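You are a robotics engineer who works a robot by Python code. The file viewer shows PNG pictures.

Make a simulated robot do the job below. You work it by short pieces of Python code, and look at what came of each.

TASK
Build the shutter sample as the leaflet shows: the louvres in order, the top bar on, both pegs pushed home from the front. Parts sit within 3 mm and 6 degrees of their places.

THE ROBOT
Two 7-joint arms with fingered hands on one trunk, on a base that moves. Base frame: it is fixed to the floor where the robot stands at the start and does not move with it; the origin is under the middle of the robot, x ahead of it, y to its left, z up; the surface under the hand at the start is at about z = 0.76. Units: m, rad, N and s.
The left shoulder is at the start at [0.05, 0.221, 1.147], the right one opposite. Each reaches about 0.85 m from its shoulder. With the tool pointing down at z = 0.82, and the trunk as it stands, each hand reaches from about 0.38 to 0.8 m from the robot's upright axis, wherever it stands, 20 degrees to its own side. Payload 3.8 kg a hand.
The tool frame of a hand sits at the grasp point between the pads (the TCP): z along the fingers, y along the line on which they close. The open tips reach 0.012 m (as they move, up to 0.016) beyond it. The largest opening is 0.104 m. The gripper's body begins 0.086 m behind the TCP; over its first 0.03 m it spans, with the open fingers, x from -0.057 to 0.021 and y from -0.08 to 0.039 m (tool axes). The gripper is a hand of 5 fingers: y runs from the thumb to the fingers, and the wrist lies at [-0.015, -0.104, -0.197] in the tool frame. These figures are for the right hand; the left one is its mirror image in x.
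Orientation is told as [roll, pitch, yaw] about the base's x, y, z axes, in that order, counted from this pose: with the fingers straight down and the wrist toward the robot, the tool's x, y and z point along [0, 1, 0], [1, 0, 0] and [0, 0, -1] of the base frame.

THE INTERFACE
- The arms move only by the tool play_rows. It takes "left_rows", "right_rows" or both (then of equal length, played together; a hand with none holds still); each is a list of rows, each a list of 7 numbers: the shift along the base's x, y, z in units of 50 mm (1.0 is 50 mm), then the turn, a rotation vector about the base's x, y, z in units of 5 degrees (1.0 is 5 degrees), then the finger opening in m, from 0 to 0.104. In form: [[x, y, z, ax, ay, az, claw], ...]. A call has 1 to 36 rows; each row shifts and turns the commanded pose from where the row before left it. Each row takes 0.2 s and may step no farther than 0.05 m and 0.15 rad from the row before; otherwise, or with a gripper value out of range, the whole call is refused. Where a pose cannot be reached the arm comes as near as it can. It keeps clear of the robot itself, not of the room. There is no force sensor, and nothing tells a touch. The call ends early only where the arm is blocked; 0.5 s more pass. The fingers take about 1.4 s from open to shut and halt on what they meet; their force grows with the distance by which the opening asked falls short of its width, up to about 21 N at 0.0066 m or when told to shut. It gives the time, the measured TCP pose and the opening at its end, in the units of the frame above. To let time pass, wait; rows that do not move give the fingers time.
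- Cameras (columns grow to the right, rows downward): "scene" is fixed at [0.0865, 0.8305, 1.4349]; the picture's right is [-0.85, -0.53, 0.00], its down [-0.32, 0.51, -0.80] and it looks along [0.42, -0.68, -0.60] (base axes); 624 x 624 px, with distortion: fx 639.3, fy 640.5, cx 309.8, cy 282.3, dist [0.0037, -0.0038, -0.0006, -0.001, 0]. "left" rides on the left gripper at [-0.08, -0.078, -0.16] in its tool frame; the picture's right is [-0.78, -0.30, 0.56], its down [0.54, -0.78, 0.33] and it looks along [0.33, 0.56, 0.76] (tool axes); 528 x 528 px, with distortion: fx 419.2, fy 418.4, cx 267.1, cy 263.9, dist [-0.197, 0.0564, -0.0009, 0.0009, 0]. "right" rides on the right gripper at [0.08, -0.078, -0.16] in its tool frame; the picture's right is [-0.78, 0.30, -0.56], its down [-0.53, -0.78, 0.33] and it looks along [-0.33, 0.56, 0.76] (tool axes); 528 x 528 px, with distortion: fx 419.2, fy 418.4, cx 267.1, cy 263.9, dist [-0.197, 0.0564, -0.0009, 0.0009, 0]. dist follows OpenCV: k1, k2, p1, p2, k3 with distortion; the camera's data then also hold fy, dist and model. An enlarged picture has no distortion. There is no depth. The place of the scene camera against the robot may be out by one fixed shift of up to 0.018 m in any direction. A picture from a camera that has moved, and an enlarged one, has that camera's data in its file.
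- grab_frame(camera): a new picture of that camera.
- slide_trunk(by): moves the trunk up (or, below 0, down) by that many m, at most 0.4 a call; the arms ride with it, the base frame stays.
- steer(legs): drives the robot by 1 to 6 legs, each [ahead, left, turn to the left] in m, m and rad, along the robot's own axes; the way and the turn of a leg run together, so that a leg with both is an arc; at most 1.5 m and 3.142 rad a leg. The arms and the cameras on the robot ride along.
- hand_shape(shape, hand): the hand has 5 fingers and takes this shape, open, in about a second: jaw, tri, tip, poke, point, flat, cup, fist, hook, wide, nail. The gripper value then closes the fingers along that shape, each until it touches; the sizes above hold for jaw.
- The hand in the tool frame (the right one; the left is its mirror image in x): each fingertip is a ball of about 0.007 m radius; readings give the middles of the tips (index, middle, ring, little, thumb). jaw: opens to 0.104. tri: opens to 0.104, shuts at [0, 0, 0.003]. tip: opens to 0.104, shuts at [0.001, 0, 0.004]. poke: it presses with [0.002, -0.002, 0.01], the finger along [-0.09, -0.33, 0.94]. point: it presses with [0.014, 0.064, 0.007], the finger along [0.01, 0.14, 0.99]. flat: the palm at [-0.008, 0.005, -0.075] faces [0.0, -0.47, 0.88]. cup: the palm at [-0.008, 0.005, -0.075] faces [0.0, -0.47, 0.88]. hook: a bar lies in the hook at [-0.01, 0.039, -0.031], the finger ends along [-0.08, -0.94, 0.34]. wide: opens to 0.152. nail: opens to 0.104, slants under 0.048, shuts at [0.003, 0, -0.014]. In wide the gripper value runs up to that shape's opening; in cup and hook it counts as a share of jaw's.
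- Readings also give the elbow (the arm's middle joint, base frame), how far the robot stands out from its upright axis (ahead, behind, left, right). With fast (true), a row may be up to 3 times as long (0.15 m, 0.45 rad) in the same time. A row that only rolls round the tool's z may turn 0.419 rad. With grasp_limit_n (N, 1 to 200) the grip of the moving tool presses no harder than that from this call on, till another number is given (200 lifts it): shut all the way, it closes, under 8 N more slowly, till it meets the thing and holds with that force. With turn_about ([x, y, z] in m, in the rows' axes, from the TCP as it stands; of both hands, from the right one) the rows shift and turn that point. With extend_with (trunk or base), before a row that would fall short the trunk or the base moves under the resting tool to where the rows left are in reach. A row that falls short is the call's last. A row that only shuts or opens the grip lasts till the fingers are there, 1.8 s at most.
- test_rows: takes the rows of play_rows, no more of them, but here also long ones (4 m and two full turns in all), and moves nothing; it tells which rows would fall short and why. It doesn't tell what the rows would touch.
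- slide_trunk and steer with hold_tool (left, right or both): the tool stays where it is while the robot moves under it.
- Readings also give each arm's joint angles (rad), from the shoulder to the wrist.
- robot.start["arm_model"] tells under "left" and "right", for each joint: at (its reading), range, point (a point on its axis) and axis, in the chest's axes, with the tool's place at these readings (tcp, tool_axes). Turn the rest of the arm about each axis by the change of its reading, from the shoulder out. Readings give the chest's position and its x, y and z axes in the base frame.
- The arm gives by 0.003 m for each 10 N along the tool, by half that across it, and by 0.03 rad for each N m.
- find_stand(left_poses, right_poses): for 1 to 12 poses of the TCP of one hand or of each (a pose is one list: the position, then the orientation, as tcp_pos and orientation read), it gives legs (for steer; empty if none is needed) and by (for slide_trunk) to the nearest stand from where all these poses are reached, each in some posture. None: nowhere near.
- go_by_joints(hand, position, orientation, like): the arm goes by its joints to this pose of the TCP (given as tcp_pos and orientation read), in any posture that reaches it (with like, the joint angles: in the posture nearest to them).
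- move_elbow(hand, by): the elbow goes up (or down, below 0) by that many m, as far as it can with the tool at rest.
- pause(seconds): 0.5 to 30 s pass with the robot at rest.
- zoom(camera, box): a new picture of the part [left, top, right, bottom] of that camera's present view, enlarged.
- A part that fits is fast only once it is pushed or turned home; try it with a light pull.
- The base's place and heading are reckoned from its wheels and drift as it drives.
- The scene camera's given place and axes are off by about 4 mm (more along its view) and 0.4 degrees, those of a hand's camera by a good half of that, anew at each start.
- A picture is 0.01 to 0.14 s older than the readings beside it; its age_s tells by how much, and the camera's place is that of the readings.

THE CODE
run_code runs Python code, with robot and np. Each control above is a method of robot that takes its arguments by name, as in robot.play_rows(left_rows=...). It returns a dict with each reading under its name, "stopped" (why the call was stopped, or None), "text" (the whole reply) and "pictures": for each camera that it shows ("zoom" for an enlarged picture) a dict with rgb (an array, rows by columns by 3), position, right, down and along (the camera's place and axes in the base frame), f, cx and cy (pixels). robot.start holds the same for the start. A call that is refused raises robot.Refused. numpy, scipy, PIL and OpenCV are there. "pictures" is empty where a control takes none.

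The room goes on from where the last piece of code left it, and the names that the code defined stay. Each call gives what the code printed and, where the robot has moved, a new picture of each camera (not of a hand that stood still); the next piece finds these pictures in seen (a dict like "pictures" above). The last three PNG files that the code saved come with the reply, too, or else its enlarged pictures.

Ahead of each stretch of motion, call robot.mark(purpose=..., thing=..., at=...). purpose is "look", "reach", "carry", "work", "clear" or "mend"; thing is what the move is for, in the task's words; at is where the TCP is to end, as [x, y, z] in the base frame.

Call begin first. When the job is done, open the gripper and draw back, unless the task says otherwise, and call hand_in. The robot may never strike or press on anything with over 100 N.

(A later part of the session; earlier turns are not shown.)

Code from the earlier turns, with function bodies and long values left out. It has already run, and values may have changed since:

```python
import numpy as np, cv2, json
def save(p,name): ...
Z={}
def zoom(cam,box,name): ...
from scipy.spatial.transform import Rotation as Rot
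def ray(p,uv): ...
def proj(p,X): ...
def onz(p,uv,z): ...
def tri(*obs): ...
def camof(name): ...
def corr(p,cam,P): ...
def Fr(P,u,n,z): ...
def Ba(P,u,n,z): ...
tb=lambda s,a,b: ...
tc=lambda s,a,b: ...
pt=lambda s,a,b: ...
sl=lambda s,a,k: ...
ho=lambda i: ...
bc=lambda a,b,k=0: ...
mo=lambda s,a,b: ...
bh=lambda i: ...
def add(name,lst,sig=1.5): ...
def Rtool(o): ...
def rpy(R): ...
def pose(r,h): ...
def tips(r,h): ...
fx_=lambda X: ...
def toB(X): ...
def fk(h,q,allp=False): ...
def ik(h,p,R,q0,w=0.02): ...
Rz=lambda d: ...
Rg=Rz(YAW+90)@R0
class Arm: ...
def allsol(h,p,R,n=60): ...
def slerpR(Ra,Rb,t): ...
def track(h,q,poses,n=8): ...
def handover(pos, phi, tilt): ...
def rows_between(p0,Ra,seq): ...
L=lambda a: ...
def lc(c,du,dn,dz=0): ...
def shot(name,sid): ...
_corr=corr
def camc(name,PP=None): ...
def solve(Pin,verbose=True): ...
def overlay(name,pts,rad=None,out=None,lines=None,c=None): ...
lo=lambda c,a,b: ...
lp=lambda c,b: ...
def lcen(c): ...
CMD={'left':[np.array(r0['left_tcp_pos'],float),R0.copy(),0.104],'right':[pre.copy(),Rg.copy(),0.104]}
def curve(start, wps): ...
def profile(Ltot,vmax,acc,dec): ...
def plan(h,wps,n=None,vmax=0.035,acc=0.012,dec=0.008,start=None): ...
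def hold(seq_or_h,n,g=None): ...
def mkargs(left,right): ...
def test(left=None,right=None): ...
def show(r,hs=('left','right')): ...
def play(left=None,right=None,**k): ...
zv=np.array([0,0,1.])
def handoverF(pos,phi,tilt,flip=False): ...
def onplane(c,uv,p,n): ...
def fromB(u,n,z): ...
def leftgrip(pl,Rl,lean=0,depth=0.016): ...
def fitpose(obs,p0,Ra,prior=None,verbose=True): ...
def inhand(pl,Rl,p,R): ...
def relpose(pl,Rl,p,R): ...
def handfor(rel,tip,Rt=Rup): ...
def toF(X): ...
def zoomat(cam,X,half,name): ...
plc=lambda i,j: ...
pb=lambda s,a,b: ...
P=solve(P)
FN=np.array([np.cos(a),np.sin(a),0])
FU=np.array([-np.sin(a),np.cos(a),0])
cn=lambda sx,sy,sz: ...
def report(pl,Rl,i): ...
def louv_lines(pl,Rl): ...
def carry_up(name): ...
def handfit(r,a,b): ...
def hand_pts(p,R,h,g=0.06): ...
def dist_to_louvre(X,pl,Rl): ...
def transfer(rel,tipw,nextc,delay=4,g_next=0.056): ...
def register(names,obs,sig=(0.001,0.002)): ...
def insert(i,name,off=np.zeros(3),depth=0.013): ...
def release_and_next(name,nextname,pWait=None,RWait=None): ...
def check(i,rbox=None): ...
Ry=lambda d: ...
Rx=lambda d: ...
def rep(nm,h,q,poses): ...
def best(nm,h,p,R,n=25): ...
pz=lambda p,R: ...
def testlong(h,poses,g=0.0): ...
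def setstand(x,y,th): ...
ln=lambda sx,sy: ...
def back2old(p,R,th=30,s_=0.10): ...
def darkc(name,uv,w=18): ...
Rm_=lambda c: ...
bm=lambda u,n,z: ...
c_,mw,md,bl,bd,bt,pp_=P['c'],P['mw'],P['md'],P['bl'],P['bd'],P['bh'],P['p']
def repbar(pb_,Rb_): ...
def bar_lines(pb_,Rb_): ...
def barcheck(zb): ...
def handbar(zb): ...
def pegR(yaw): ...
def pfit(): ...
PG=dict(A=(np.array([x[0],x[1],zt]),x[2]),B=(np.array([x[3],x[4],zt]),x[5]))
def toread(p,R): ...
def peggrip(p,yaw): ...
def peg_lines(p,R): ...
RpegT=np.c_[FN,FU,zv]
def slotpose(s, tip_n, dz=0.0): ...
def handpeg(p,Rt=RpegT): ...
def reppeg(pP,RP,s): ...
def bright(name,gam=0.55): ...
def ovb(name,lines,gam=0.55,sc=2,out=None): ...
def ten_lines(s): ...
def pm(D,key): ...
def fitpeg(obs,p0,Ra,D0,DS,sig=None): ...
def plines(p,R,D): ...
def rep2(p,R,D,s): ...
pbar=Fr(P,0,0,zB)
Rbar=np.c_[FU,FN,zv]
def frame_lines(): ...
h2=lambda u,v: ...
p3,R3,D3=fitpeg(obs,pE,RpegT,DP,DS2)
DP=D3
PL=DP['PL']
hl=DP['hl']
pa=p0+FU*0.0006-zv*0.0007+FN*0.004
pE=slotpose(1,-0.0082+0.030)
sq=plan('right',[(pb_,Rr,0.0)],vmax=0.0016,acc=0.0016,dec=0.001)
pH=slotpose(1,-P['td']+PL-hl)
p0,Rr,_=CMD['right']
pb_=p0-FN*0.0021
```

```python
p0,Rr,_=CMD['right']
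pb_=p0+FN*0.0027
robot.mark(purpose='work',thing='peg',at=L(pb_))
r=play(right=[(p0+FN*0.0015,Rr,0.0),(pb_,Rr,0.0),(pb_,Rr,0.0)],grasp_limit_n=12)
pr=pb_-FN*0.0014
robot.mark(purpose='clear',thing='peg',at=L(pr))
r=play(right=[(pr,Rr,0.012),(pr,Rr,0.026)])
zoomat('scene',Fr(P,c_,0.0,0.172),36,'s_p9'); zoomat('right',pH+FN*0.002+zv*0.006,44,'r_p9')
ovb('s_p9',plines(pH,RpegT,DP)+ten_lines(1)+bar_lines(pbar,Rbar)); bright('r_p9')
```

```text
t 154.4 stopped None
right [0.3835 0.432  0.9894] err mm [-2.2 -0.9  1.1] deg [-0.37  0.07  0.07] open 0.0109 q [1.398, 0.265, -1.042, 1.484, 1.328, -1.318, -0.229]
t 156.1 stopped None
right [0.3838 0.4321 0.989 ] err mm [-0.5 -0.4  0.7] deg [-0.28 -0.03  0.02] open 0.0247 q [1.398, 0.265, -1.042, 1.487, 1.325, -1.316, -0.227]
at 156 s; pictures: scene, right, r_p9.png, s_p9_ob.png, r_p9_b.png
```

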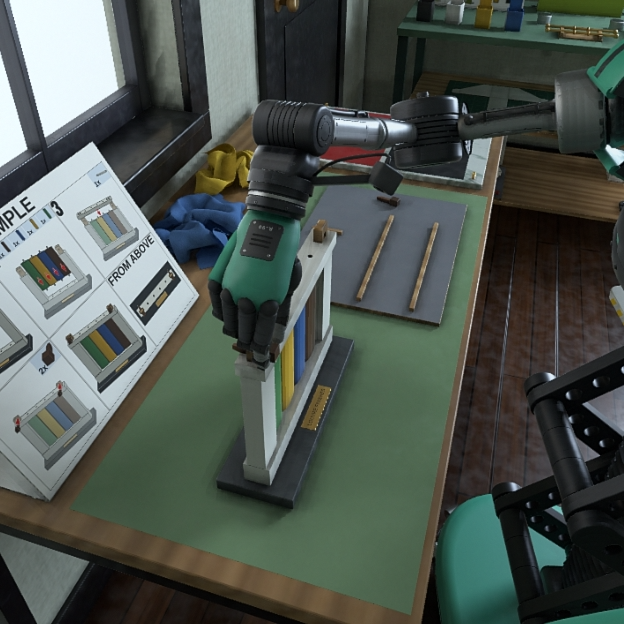

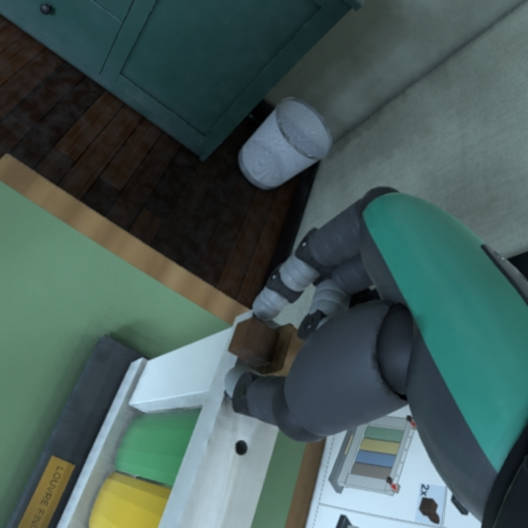

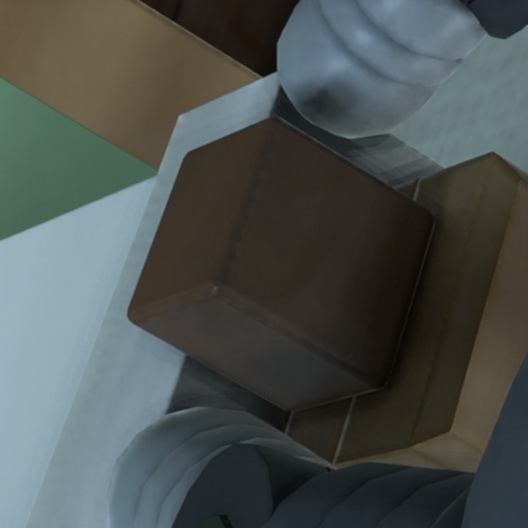

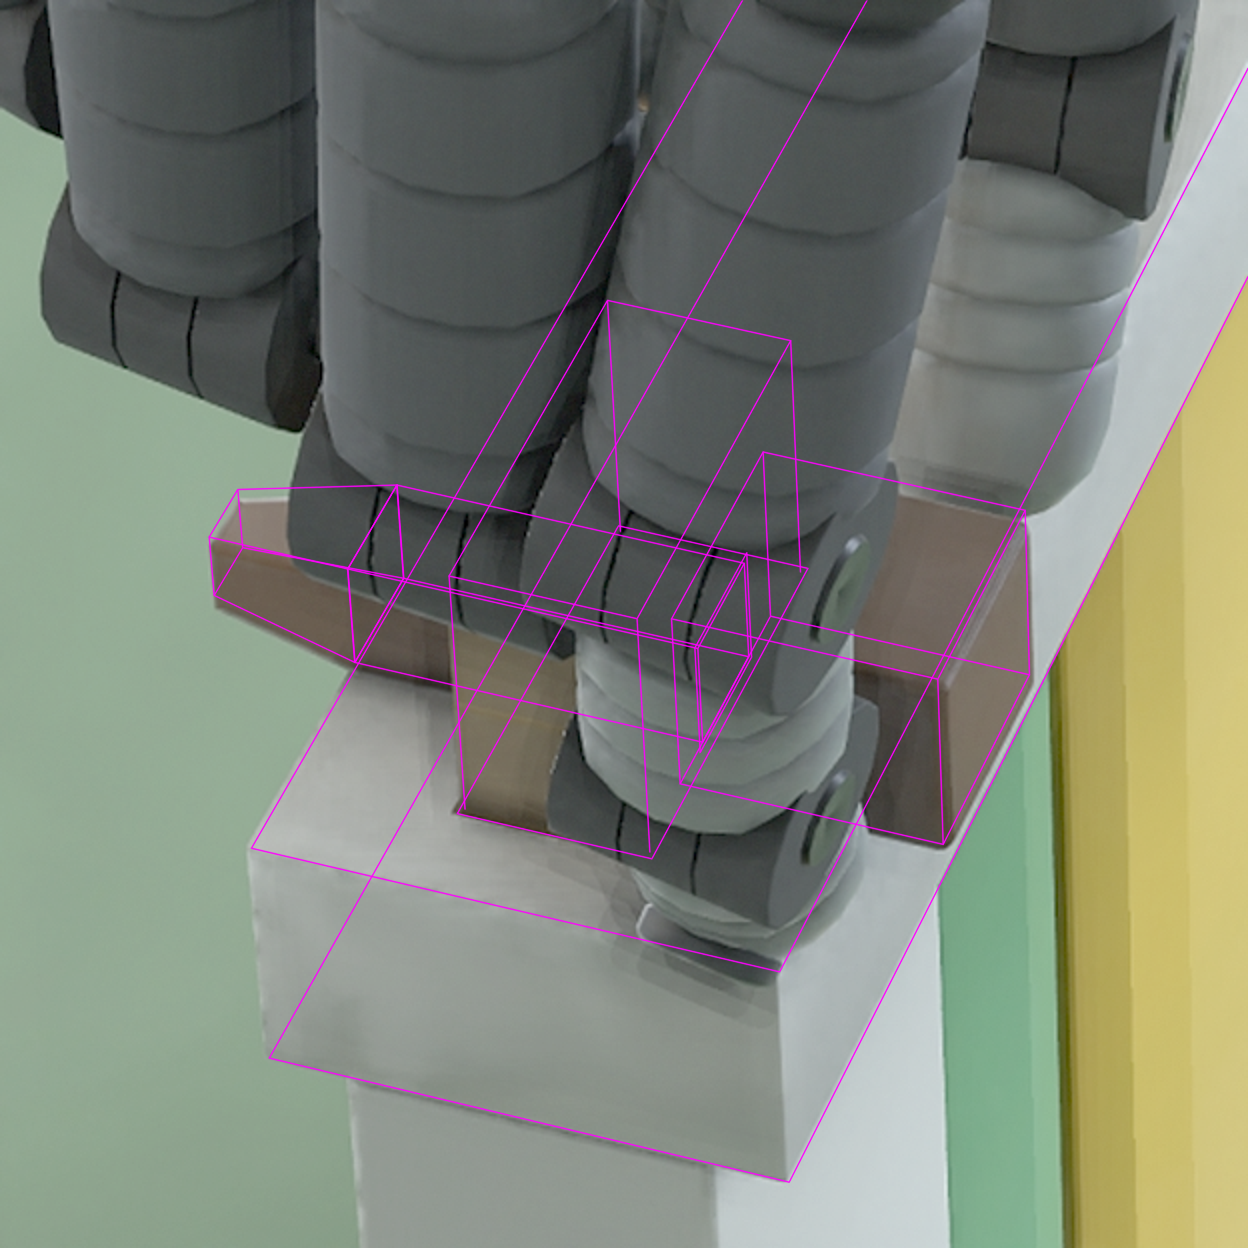

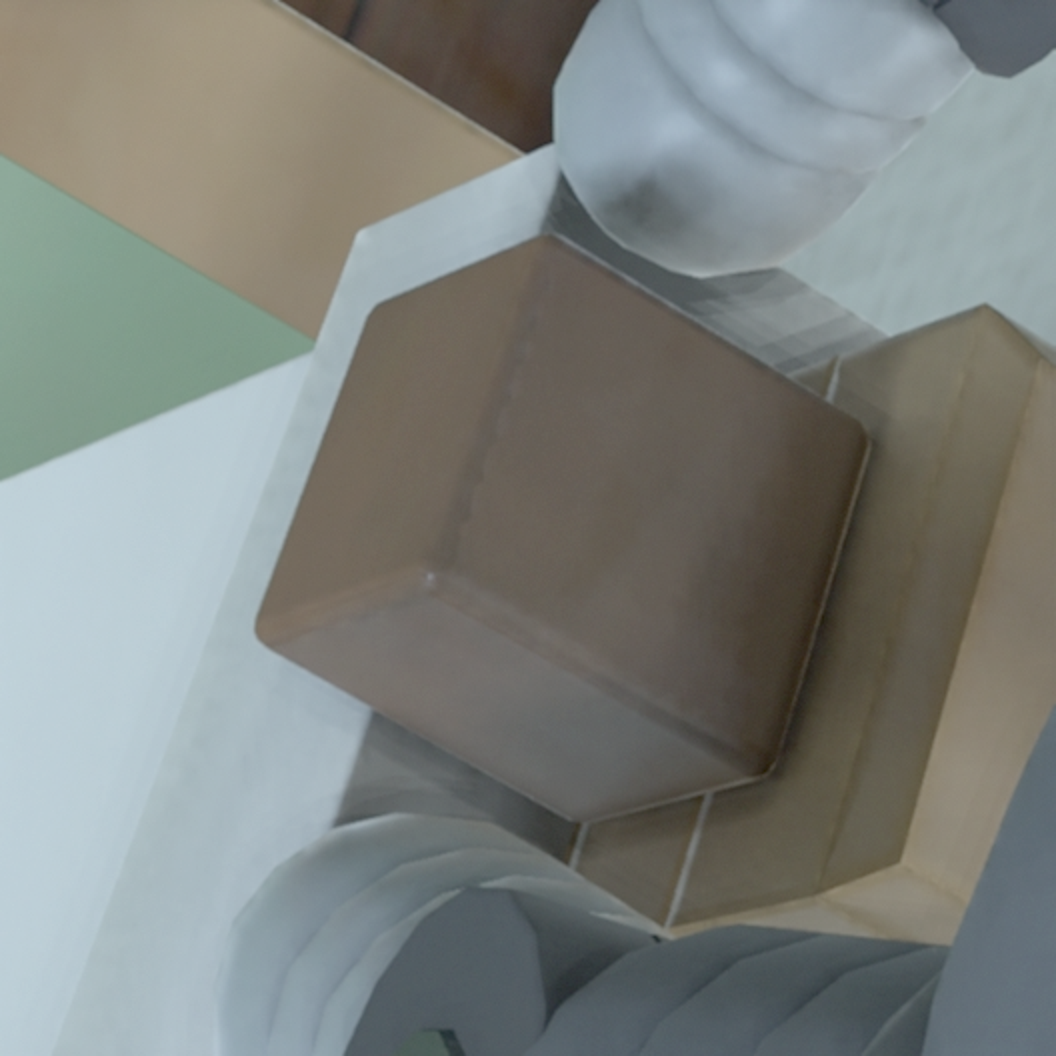

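```python
p0,Rr,_=CMD['right']
gB,RB=toread(*peggrip(*PG['B']))
print(gB,rpy(RB),toF(gB))
w1=p0+zv*0.040-FN*0.008
w2=Fr(P,-0.20,-0.035,0.225)
w3=gB+zv*0.10+FU*0.03
w4=gB+zv*0.045
sq=plan('right',[(w1,Rr,0.026,0.02),(w2,slerpR(Rr,RB,0.45),0.026,0.1),(w3,RB,0.026,0.04),(w4,RB,0.026)],vmax=0.045,acc=0.012,dec=0.009)
print(len(sq)); 
for s in sq: print(toF(s[0]))
kw,_=mkargs(None,sq); print(robot.test_rows(**kw)['text'])
```

```text
[ 0.5496 -0.2566  0.7812] [0.     0.     1.5707] [-592.3  -27.9  -27.6]
23
[116.1 -13.9 186.2]
[115.9 -17.5 204.1]
[ 95.  -21.5 219.9]
[ 54.1 -23.4 220.6]
[ 11.4 -25.3 221.3]
[-31.2 -27.3 222.1]
[-73.8 -29.2 222.8]
[-116.5  -31.1  223.3]
[-159.1  -32.6  220.7]
[-201.2  -33.4  214.2]
[-242.6  -33.7  203.9]
[-282.9  -33.4  190. ]
[-322.3  -32.6  173.5]
[-361.7  -31.8  156.9]
[-401.   -31.1  140.3]
[-440.3  -30.3  123.8]
[-479.7  -29.5  107.2]
[-519.   -28.7   90.6]
[-552.5  -28.1   72.1]
[-573.1  -27.9   50.6]
[-584.2  -27.9   32.4]
[-590.3  -27.9   21.1]
[-592.3  -27.9   17.4]
every row is in reach
right fingertips at the last pose, as now bent (base frame): [[0.549, -0.237, 0.822], [0.559, -0.261, 0.874], [0.575, -0.263, 0.883], [0.587, -0.264, 0.889], [0.55, -0.278, 0.823]]
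at 156 s; pictures: scene
```

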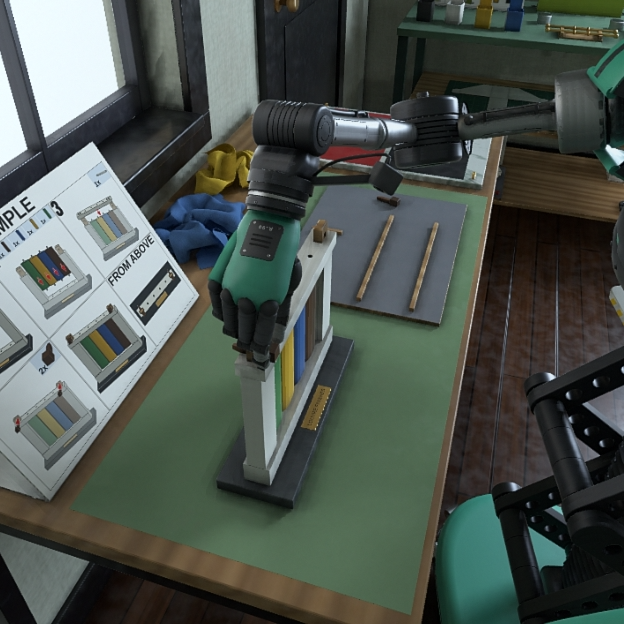

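```python
w1=p0+zv*0.048-FN*0.008
w2=Fr(P,-0.20,-0.035,0.228)
sq=plan('right',[(w1,Rr,0.026,0.02),(w2,slerpR(Rr,RB,0.45),0.026,0.1),(w3,RB,0.026,0.04),(w4,RB,0.026)],vmax=0.045,acc=0.010,dec=0.009)
robot.mark(purpose='reach',thing='peg',at=L(gB))
r=play(right=sq)
pB,RBp=PG['B'][0],Rz(PG['B'][1])
zoomat('right',pB+RBp@[0.01,0,0.005],60,'r_pB0'); ovb('r_pB0',plines(pB,RBp,DP)); bright('r_pB0')
zoomat('scene',pB+zv*0.02,36,'s_pB0'); ovb('s_pB0',plines(pB,RBp,DP))
```

```text
t 161.3 stopped None
right [ 0.5491 -0.2575  0.8274] err mm [-0.5 -0.9  1.2] deg [-0.23 -0.    0.02] open 0.0246 q [0.871, 1.733, -1.286, 1.251, 2.585, -1.21, -1.883]
at 161 s; pictures: scene, right, r_pB0_b.png, s_pB0.png, s_pB0_ob.png
```

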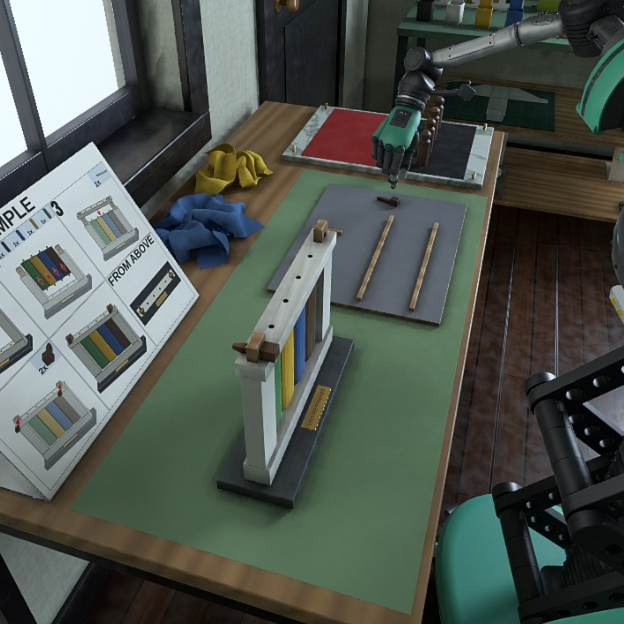

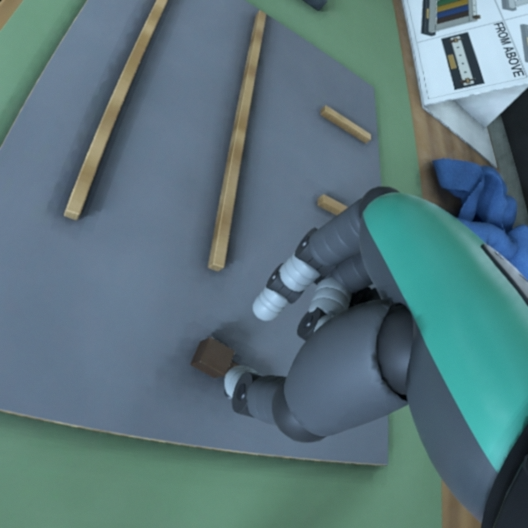

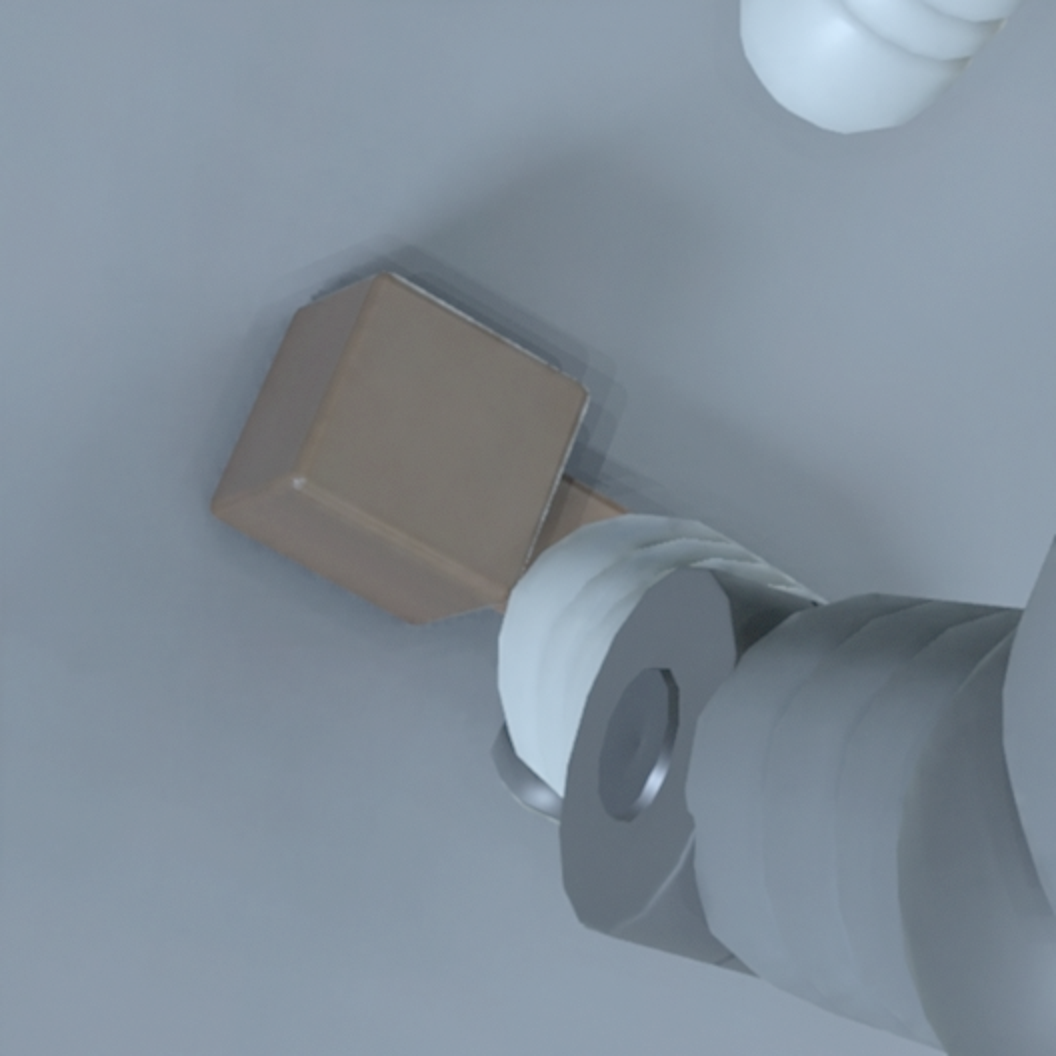

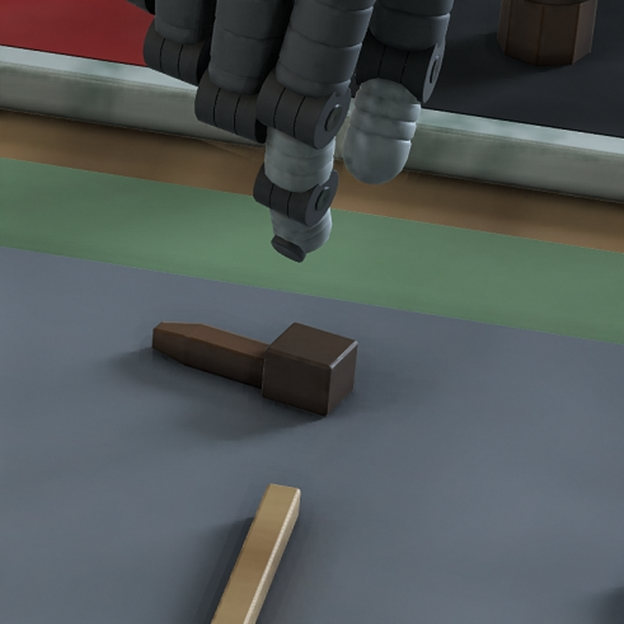

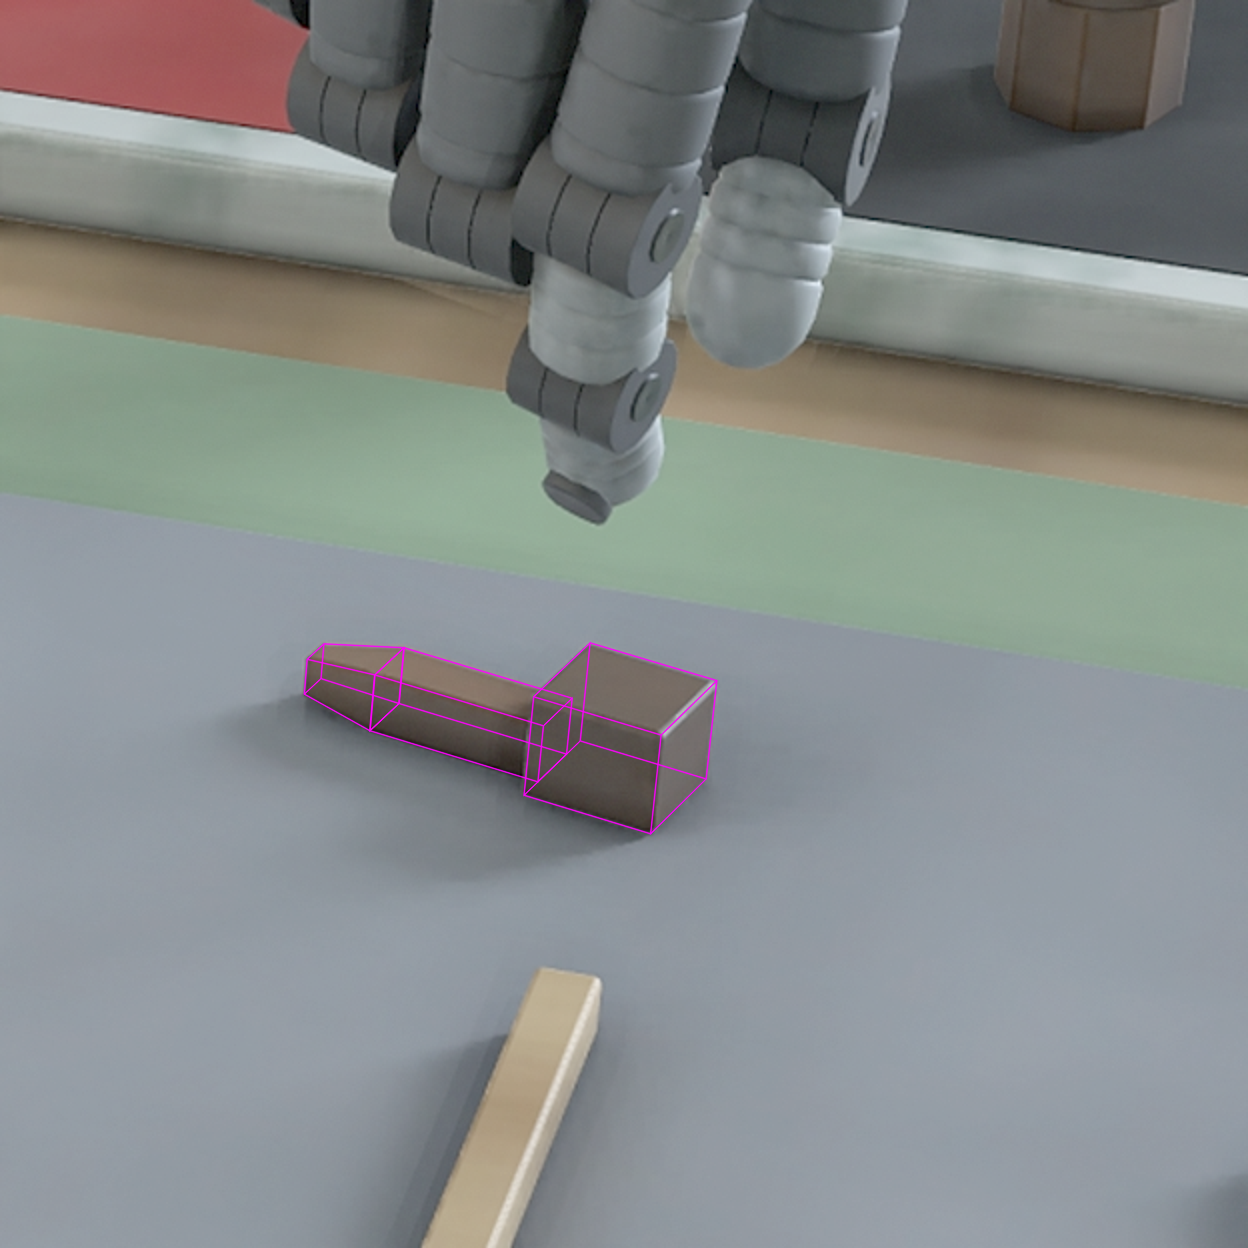

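```python
W_=lambda k:pB+RBp@pm(DP,k)
register(['r_pB0'],[('r_pB0',W_(('hb',1,1)),h2(386,268)),('r_pB0',W_(('hf',1,1)),h2(593,390)),('r_pB0',W_(('hb',1,0)),h2(298,308)),('r_pB0',W_(('hb',-1,0)),h2(208,510)),('r_pB0',W_(('hb',-1,1)),h2(300,486)),('r_pB0',W_(('hf',-1,0)),h2(416,626))],sig=(0.002,0.003))
ovb('r_pB0',plines(pB,RBp,DP))
def camT(n):
    c=camc(n); return np.array(c['position']),np.c_[c['right'],c['down'],c['along']]
# TCP in camera frame (from read pose and uncorrected-by-shot camera)
def tcp_true(n,r):
    c0=_corr(Z[n],camof(n),P); pc0,Rc0=np.array(c0['position']),np.c_[c0['right'],c0['down'],c0['along']]
    pr_,Rr_=pose(r,'right'); rel=relpose(pr_,Rr_,pc0,Rc0); pc,Rc=camT(n); return pc+Rc@rel[0],Rc@rel[1],rel
pt_,Rt_,relC=tcp_true('r_pB0',r)
gT,RT=peggrip(*PG['B'])
print('needed',((gT-pt_)*1000).round(1),np.degrees(Rot.from_matrix(RT@Rt_.T).as_rotvec()).round(2),'planned',((gB-CMD['right'][0])*1000).round(1))
# peg A in true TCP frame
pc,Rc=camT('r_p5'); tA=pc+Rc@relC[0]; RA=Rc@relC[1]
print('peg A in tool',(RA.T@(p3-tA)*1000).round(1),' nominal',(RT.T@(pB-gT)*1000).round(1))
```

```text
register [ 1.6 -0.4  1.1  0.4  1.3 -3.7] res [ 0.4  0.9 -0.2 -1.6 -0.1  0.2  0.5  2.2 -1.3 -1.   0.7 -0.7]
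needed [  0.5   1.9 -46.3] [0.24 0.17 0.15] planned [  0.   0. -45.]
peg A in tool [-0.6  1.7 13. ]  nominal [-1.  -0.  12.7]
at 161 s; pictures: r_pB0_ob.png
```

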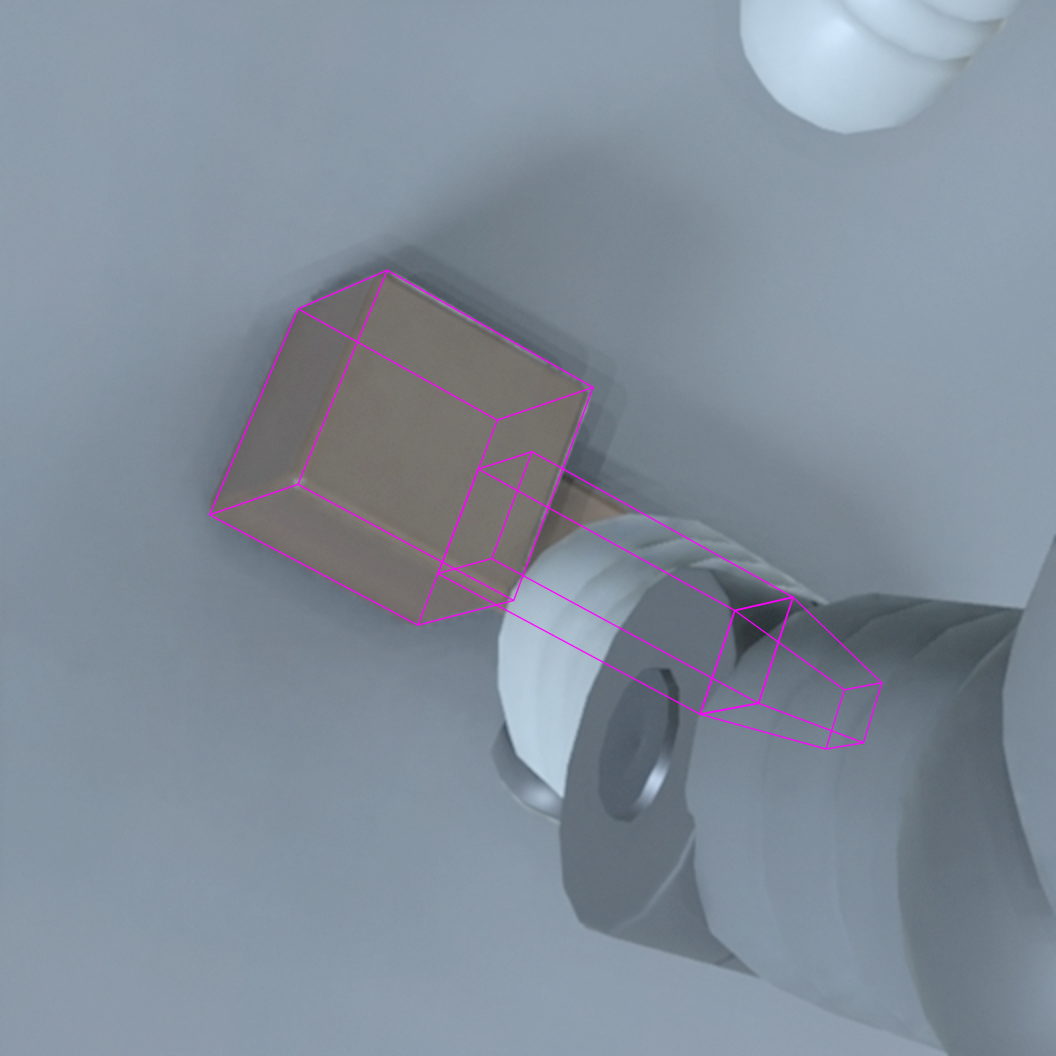

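```python
p0,Rr,_=CMD['right']
pg=p0+np.array([0.0006,0.0005,-0.0455])
robot.mark(purpose='reach',thing='peg',at=L(pg))
sq=plan('right',[(pg,Rr,0.026)],vmax=0.012,acc=0.008,dec=0.004)
print(len(sq))
r=play(right=sq+hold(sq,1,0.0),grasp_limit_n=7)
zoomat('right',pB+RBp@[0.002,0,0.006],44,'r_pB1'); bright('r_pB1')
zoomat('scene',pB+zv*0.01+RBp@[0.012,0,0],26,'s_pB1'); ovb('s_pB1',plines(pB,RBp,DP))
```

```text
6
t 164.0 stopped None
right [ 0.5491 -0.2562  0.7818] err mm [-1.1 -0.1  1.1] deg [-0.34 -0.06  0.02] open 0.011 q [0.838, 1.644, -1.34, 1.169, 2.627, -1.159, -1.963]
at 164 s; pictures: scene, right, r_pB1_b.png, s_pB1.png, s_pB1_ob.png
```

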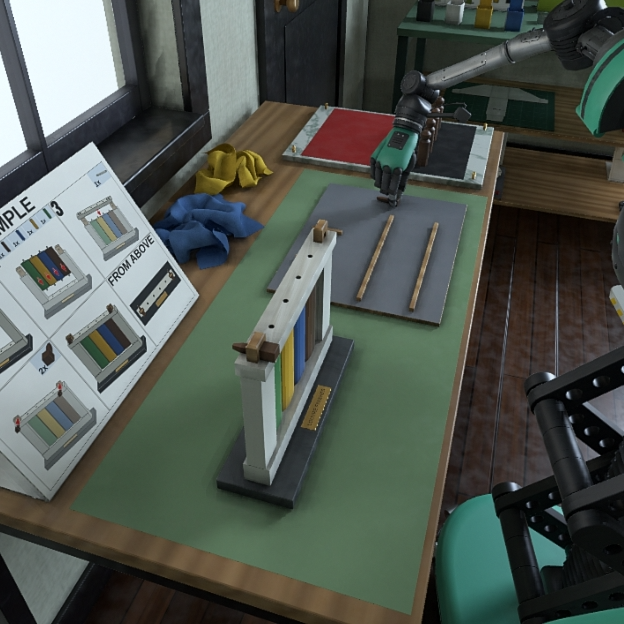

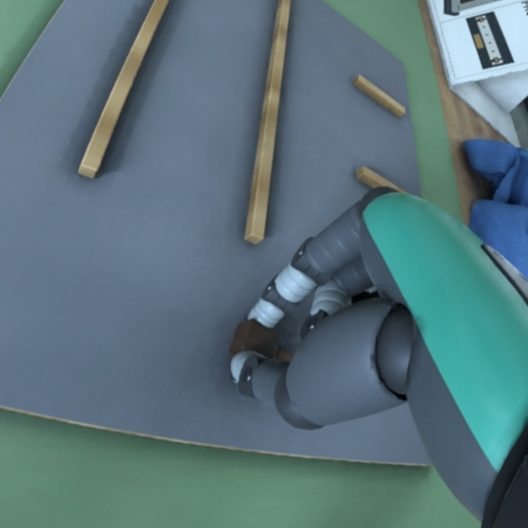

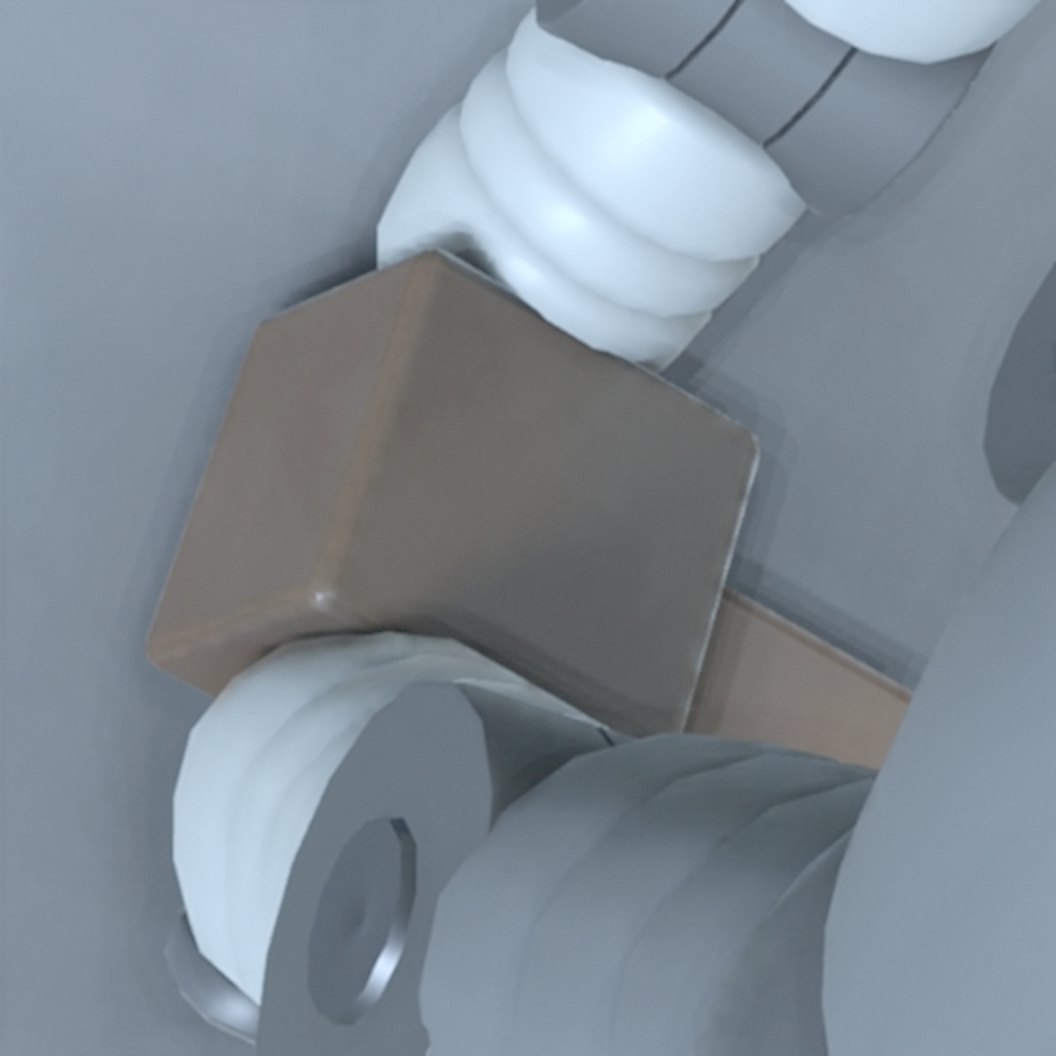

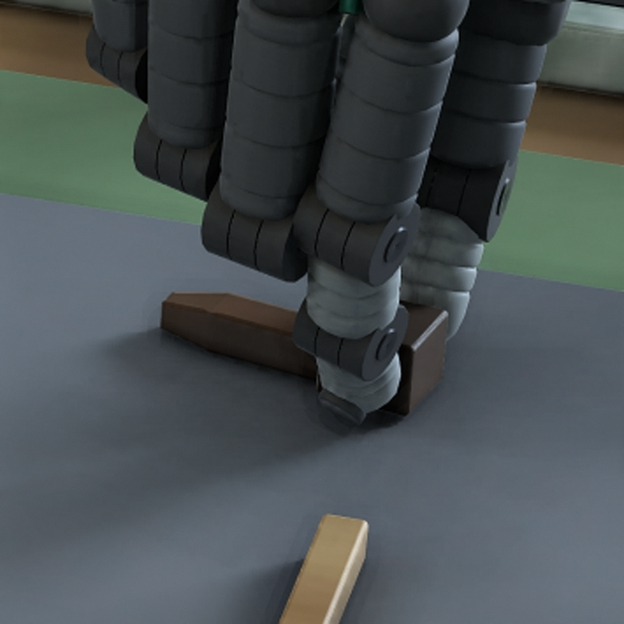

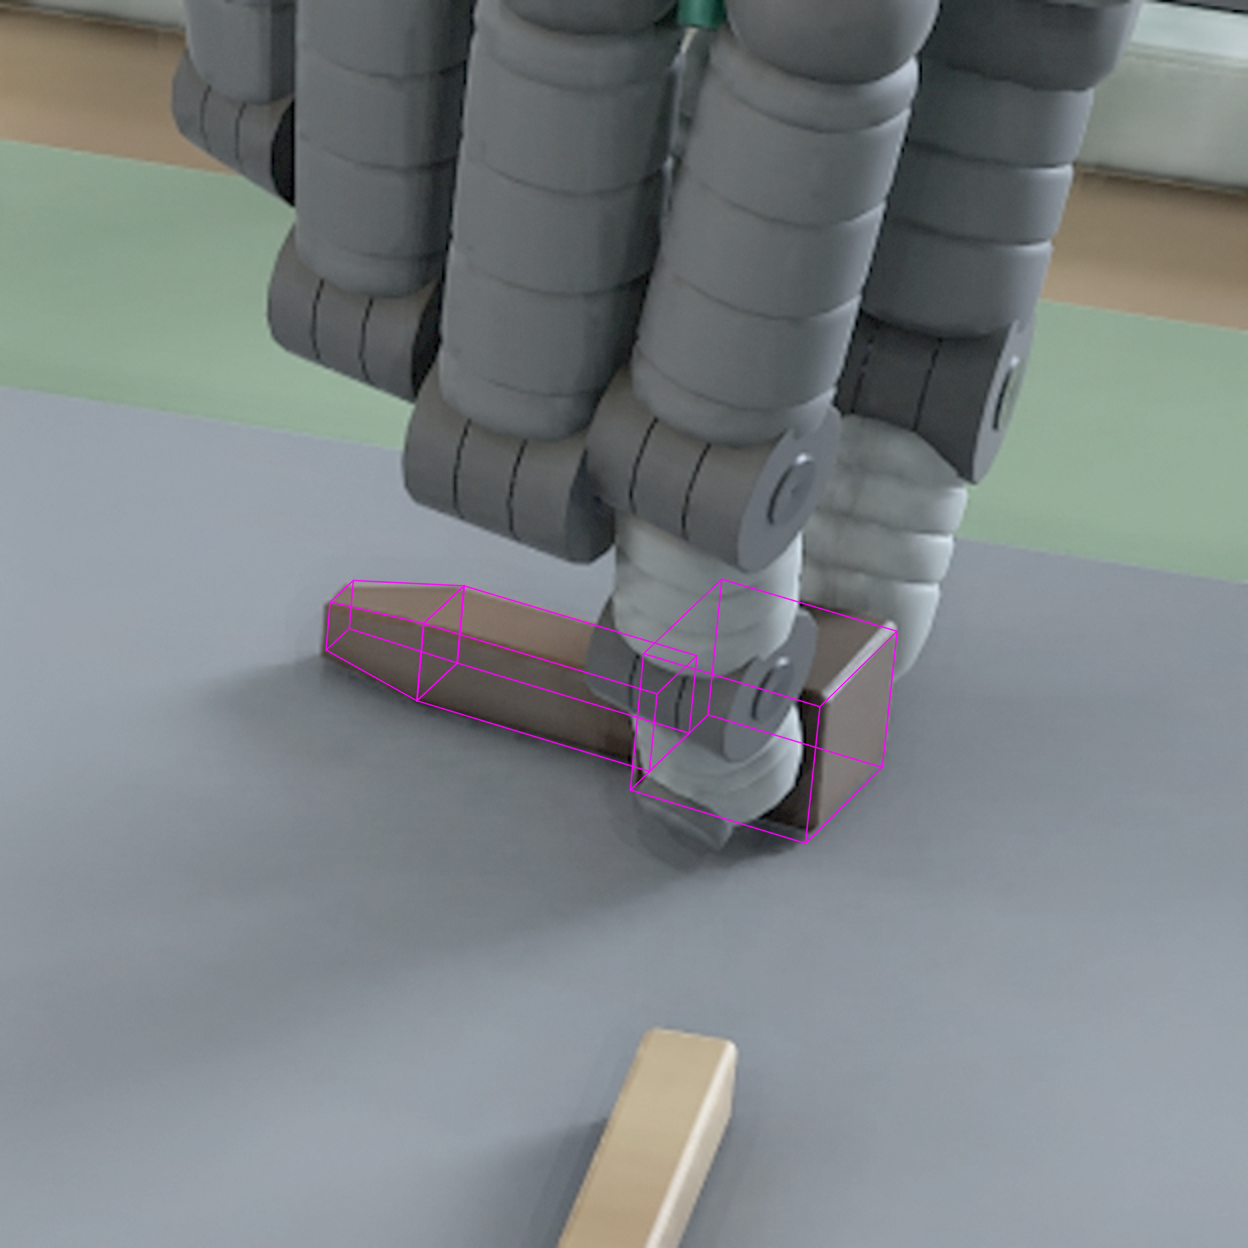

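```python
p0,Rr,_=CMD['right']
pf,Rf=handpeg(slotpose(-1,-0.022)); pf=pf+FU*0.0006-zv*0.0002
Rf=Rg.copy() if False else Rf
print(toF(pf),np.degrees(rpy(Rf)))
w1=p0+zv*0.06
w2=Fr(P,-0.25,-0.078,0.185)
w3=pf-FU*0.04-FN*0.008+zv*0.010
sq=plan('right',[(w1,Rr,0.0,0.035),(w2,slerpR(Rr,Rf,0.85),0.0,0.1),(w3,Rf,0.0,0.03),(pf,Rf,0.0)],vmax=0.038,acc=0.007,dec=0.006)
print(len(sq))
for s in sq: print(toF(s[0]))
kw,_=mkargs(None,sq); t=robot.test_rows(**kw)['text']; print(t)
if t.startswith('every row'):
    robot.mark(purpose='carry',thing='peg',at=L(pf))
    r=play(right=sq,grasp_limit_n=12)
    pE=slotpose(-1,-0.022)
    zoomat('scene',pE+FN*0.024+zv*0.005,30,'s_q2'); zoomat('right',pE+FN*0.003+zv*0.006,44,'r_q2')
    ovb('s_q2',plines(pE,RpegT,DP)+ten_lines(-1)); bright('s_q2'); bright('r_q2')
```

```text
[-119.1  -61.4  179.9] [ -1.5279  -0.8545 103.7476]
21
[-592.   -27.2  -24. ]
[-592.   -27.2  -13.2]
[-591.6  -27.2    4.5]
[-583.7  -28.4   27.3]
[-559.7  -32.    46.3]
[-526.4  -36.9   61.3]
[-493.   -41.9   76.2]
[-459.7  -46.8   91.1]
[-426.4  -51.8  106. ]
[-393.   -56.7  121. ]
[-359.7  -61.7  135.9]
[-326.3  -66.6  150.7]
[-292.4  -70.8  164.6]
[-257.7  -73.8  176.6]
[-221.9  -74.7  185.4]
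[-190.2  -72.3  188.2]
[-164.2  -69.4  188.1]
[-144.2  -66.2  185.7]
[-130.2  -63.6  182.7]
[-121.9  -62.   180.6]
[-119.1  -61.4  179.9]
every row is in reach
right fingertips at the last pose, as now bent (base frame): [[0.393, 0.205, 0.985], [0.404, 0.19, 1.041], [0.422, 0.19, 1.05], [0.431, 0.191, 1.056], [0.4, 0.18, 0.986]]
t 168.7 stopped None
right [0.3969 0.1926 0.9884] err mm [ 0.   0.  -0.3] deg [ 0.2   0.15 -0.16] open 0.0078 q [1.038, 1.04, -0.695, 2.162, 1.63, -1.333, -0.33]
at 169 s; pictures: scene, right, s_q2_ob.png, s_q2_b.png, r_q2_b.png
```

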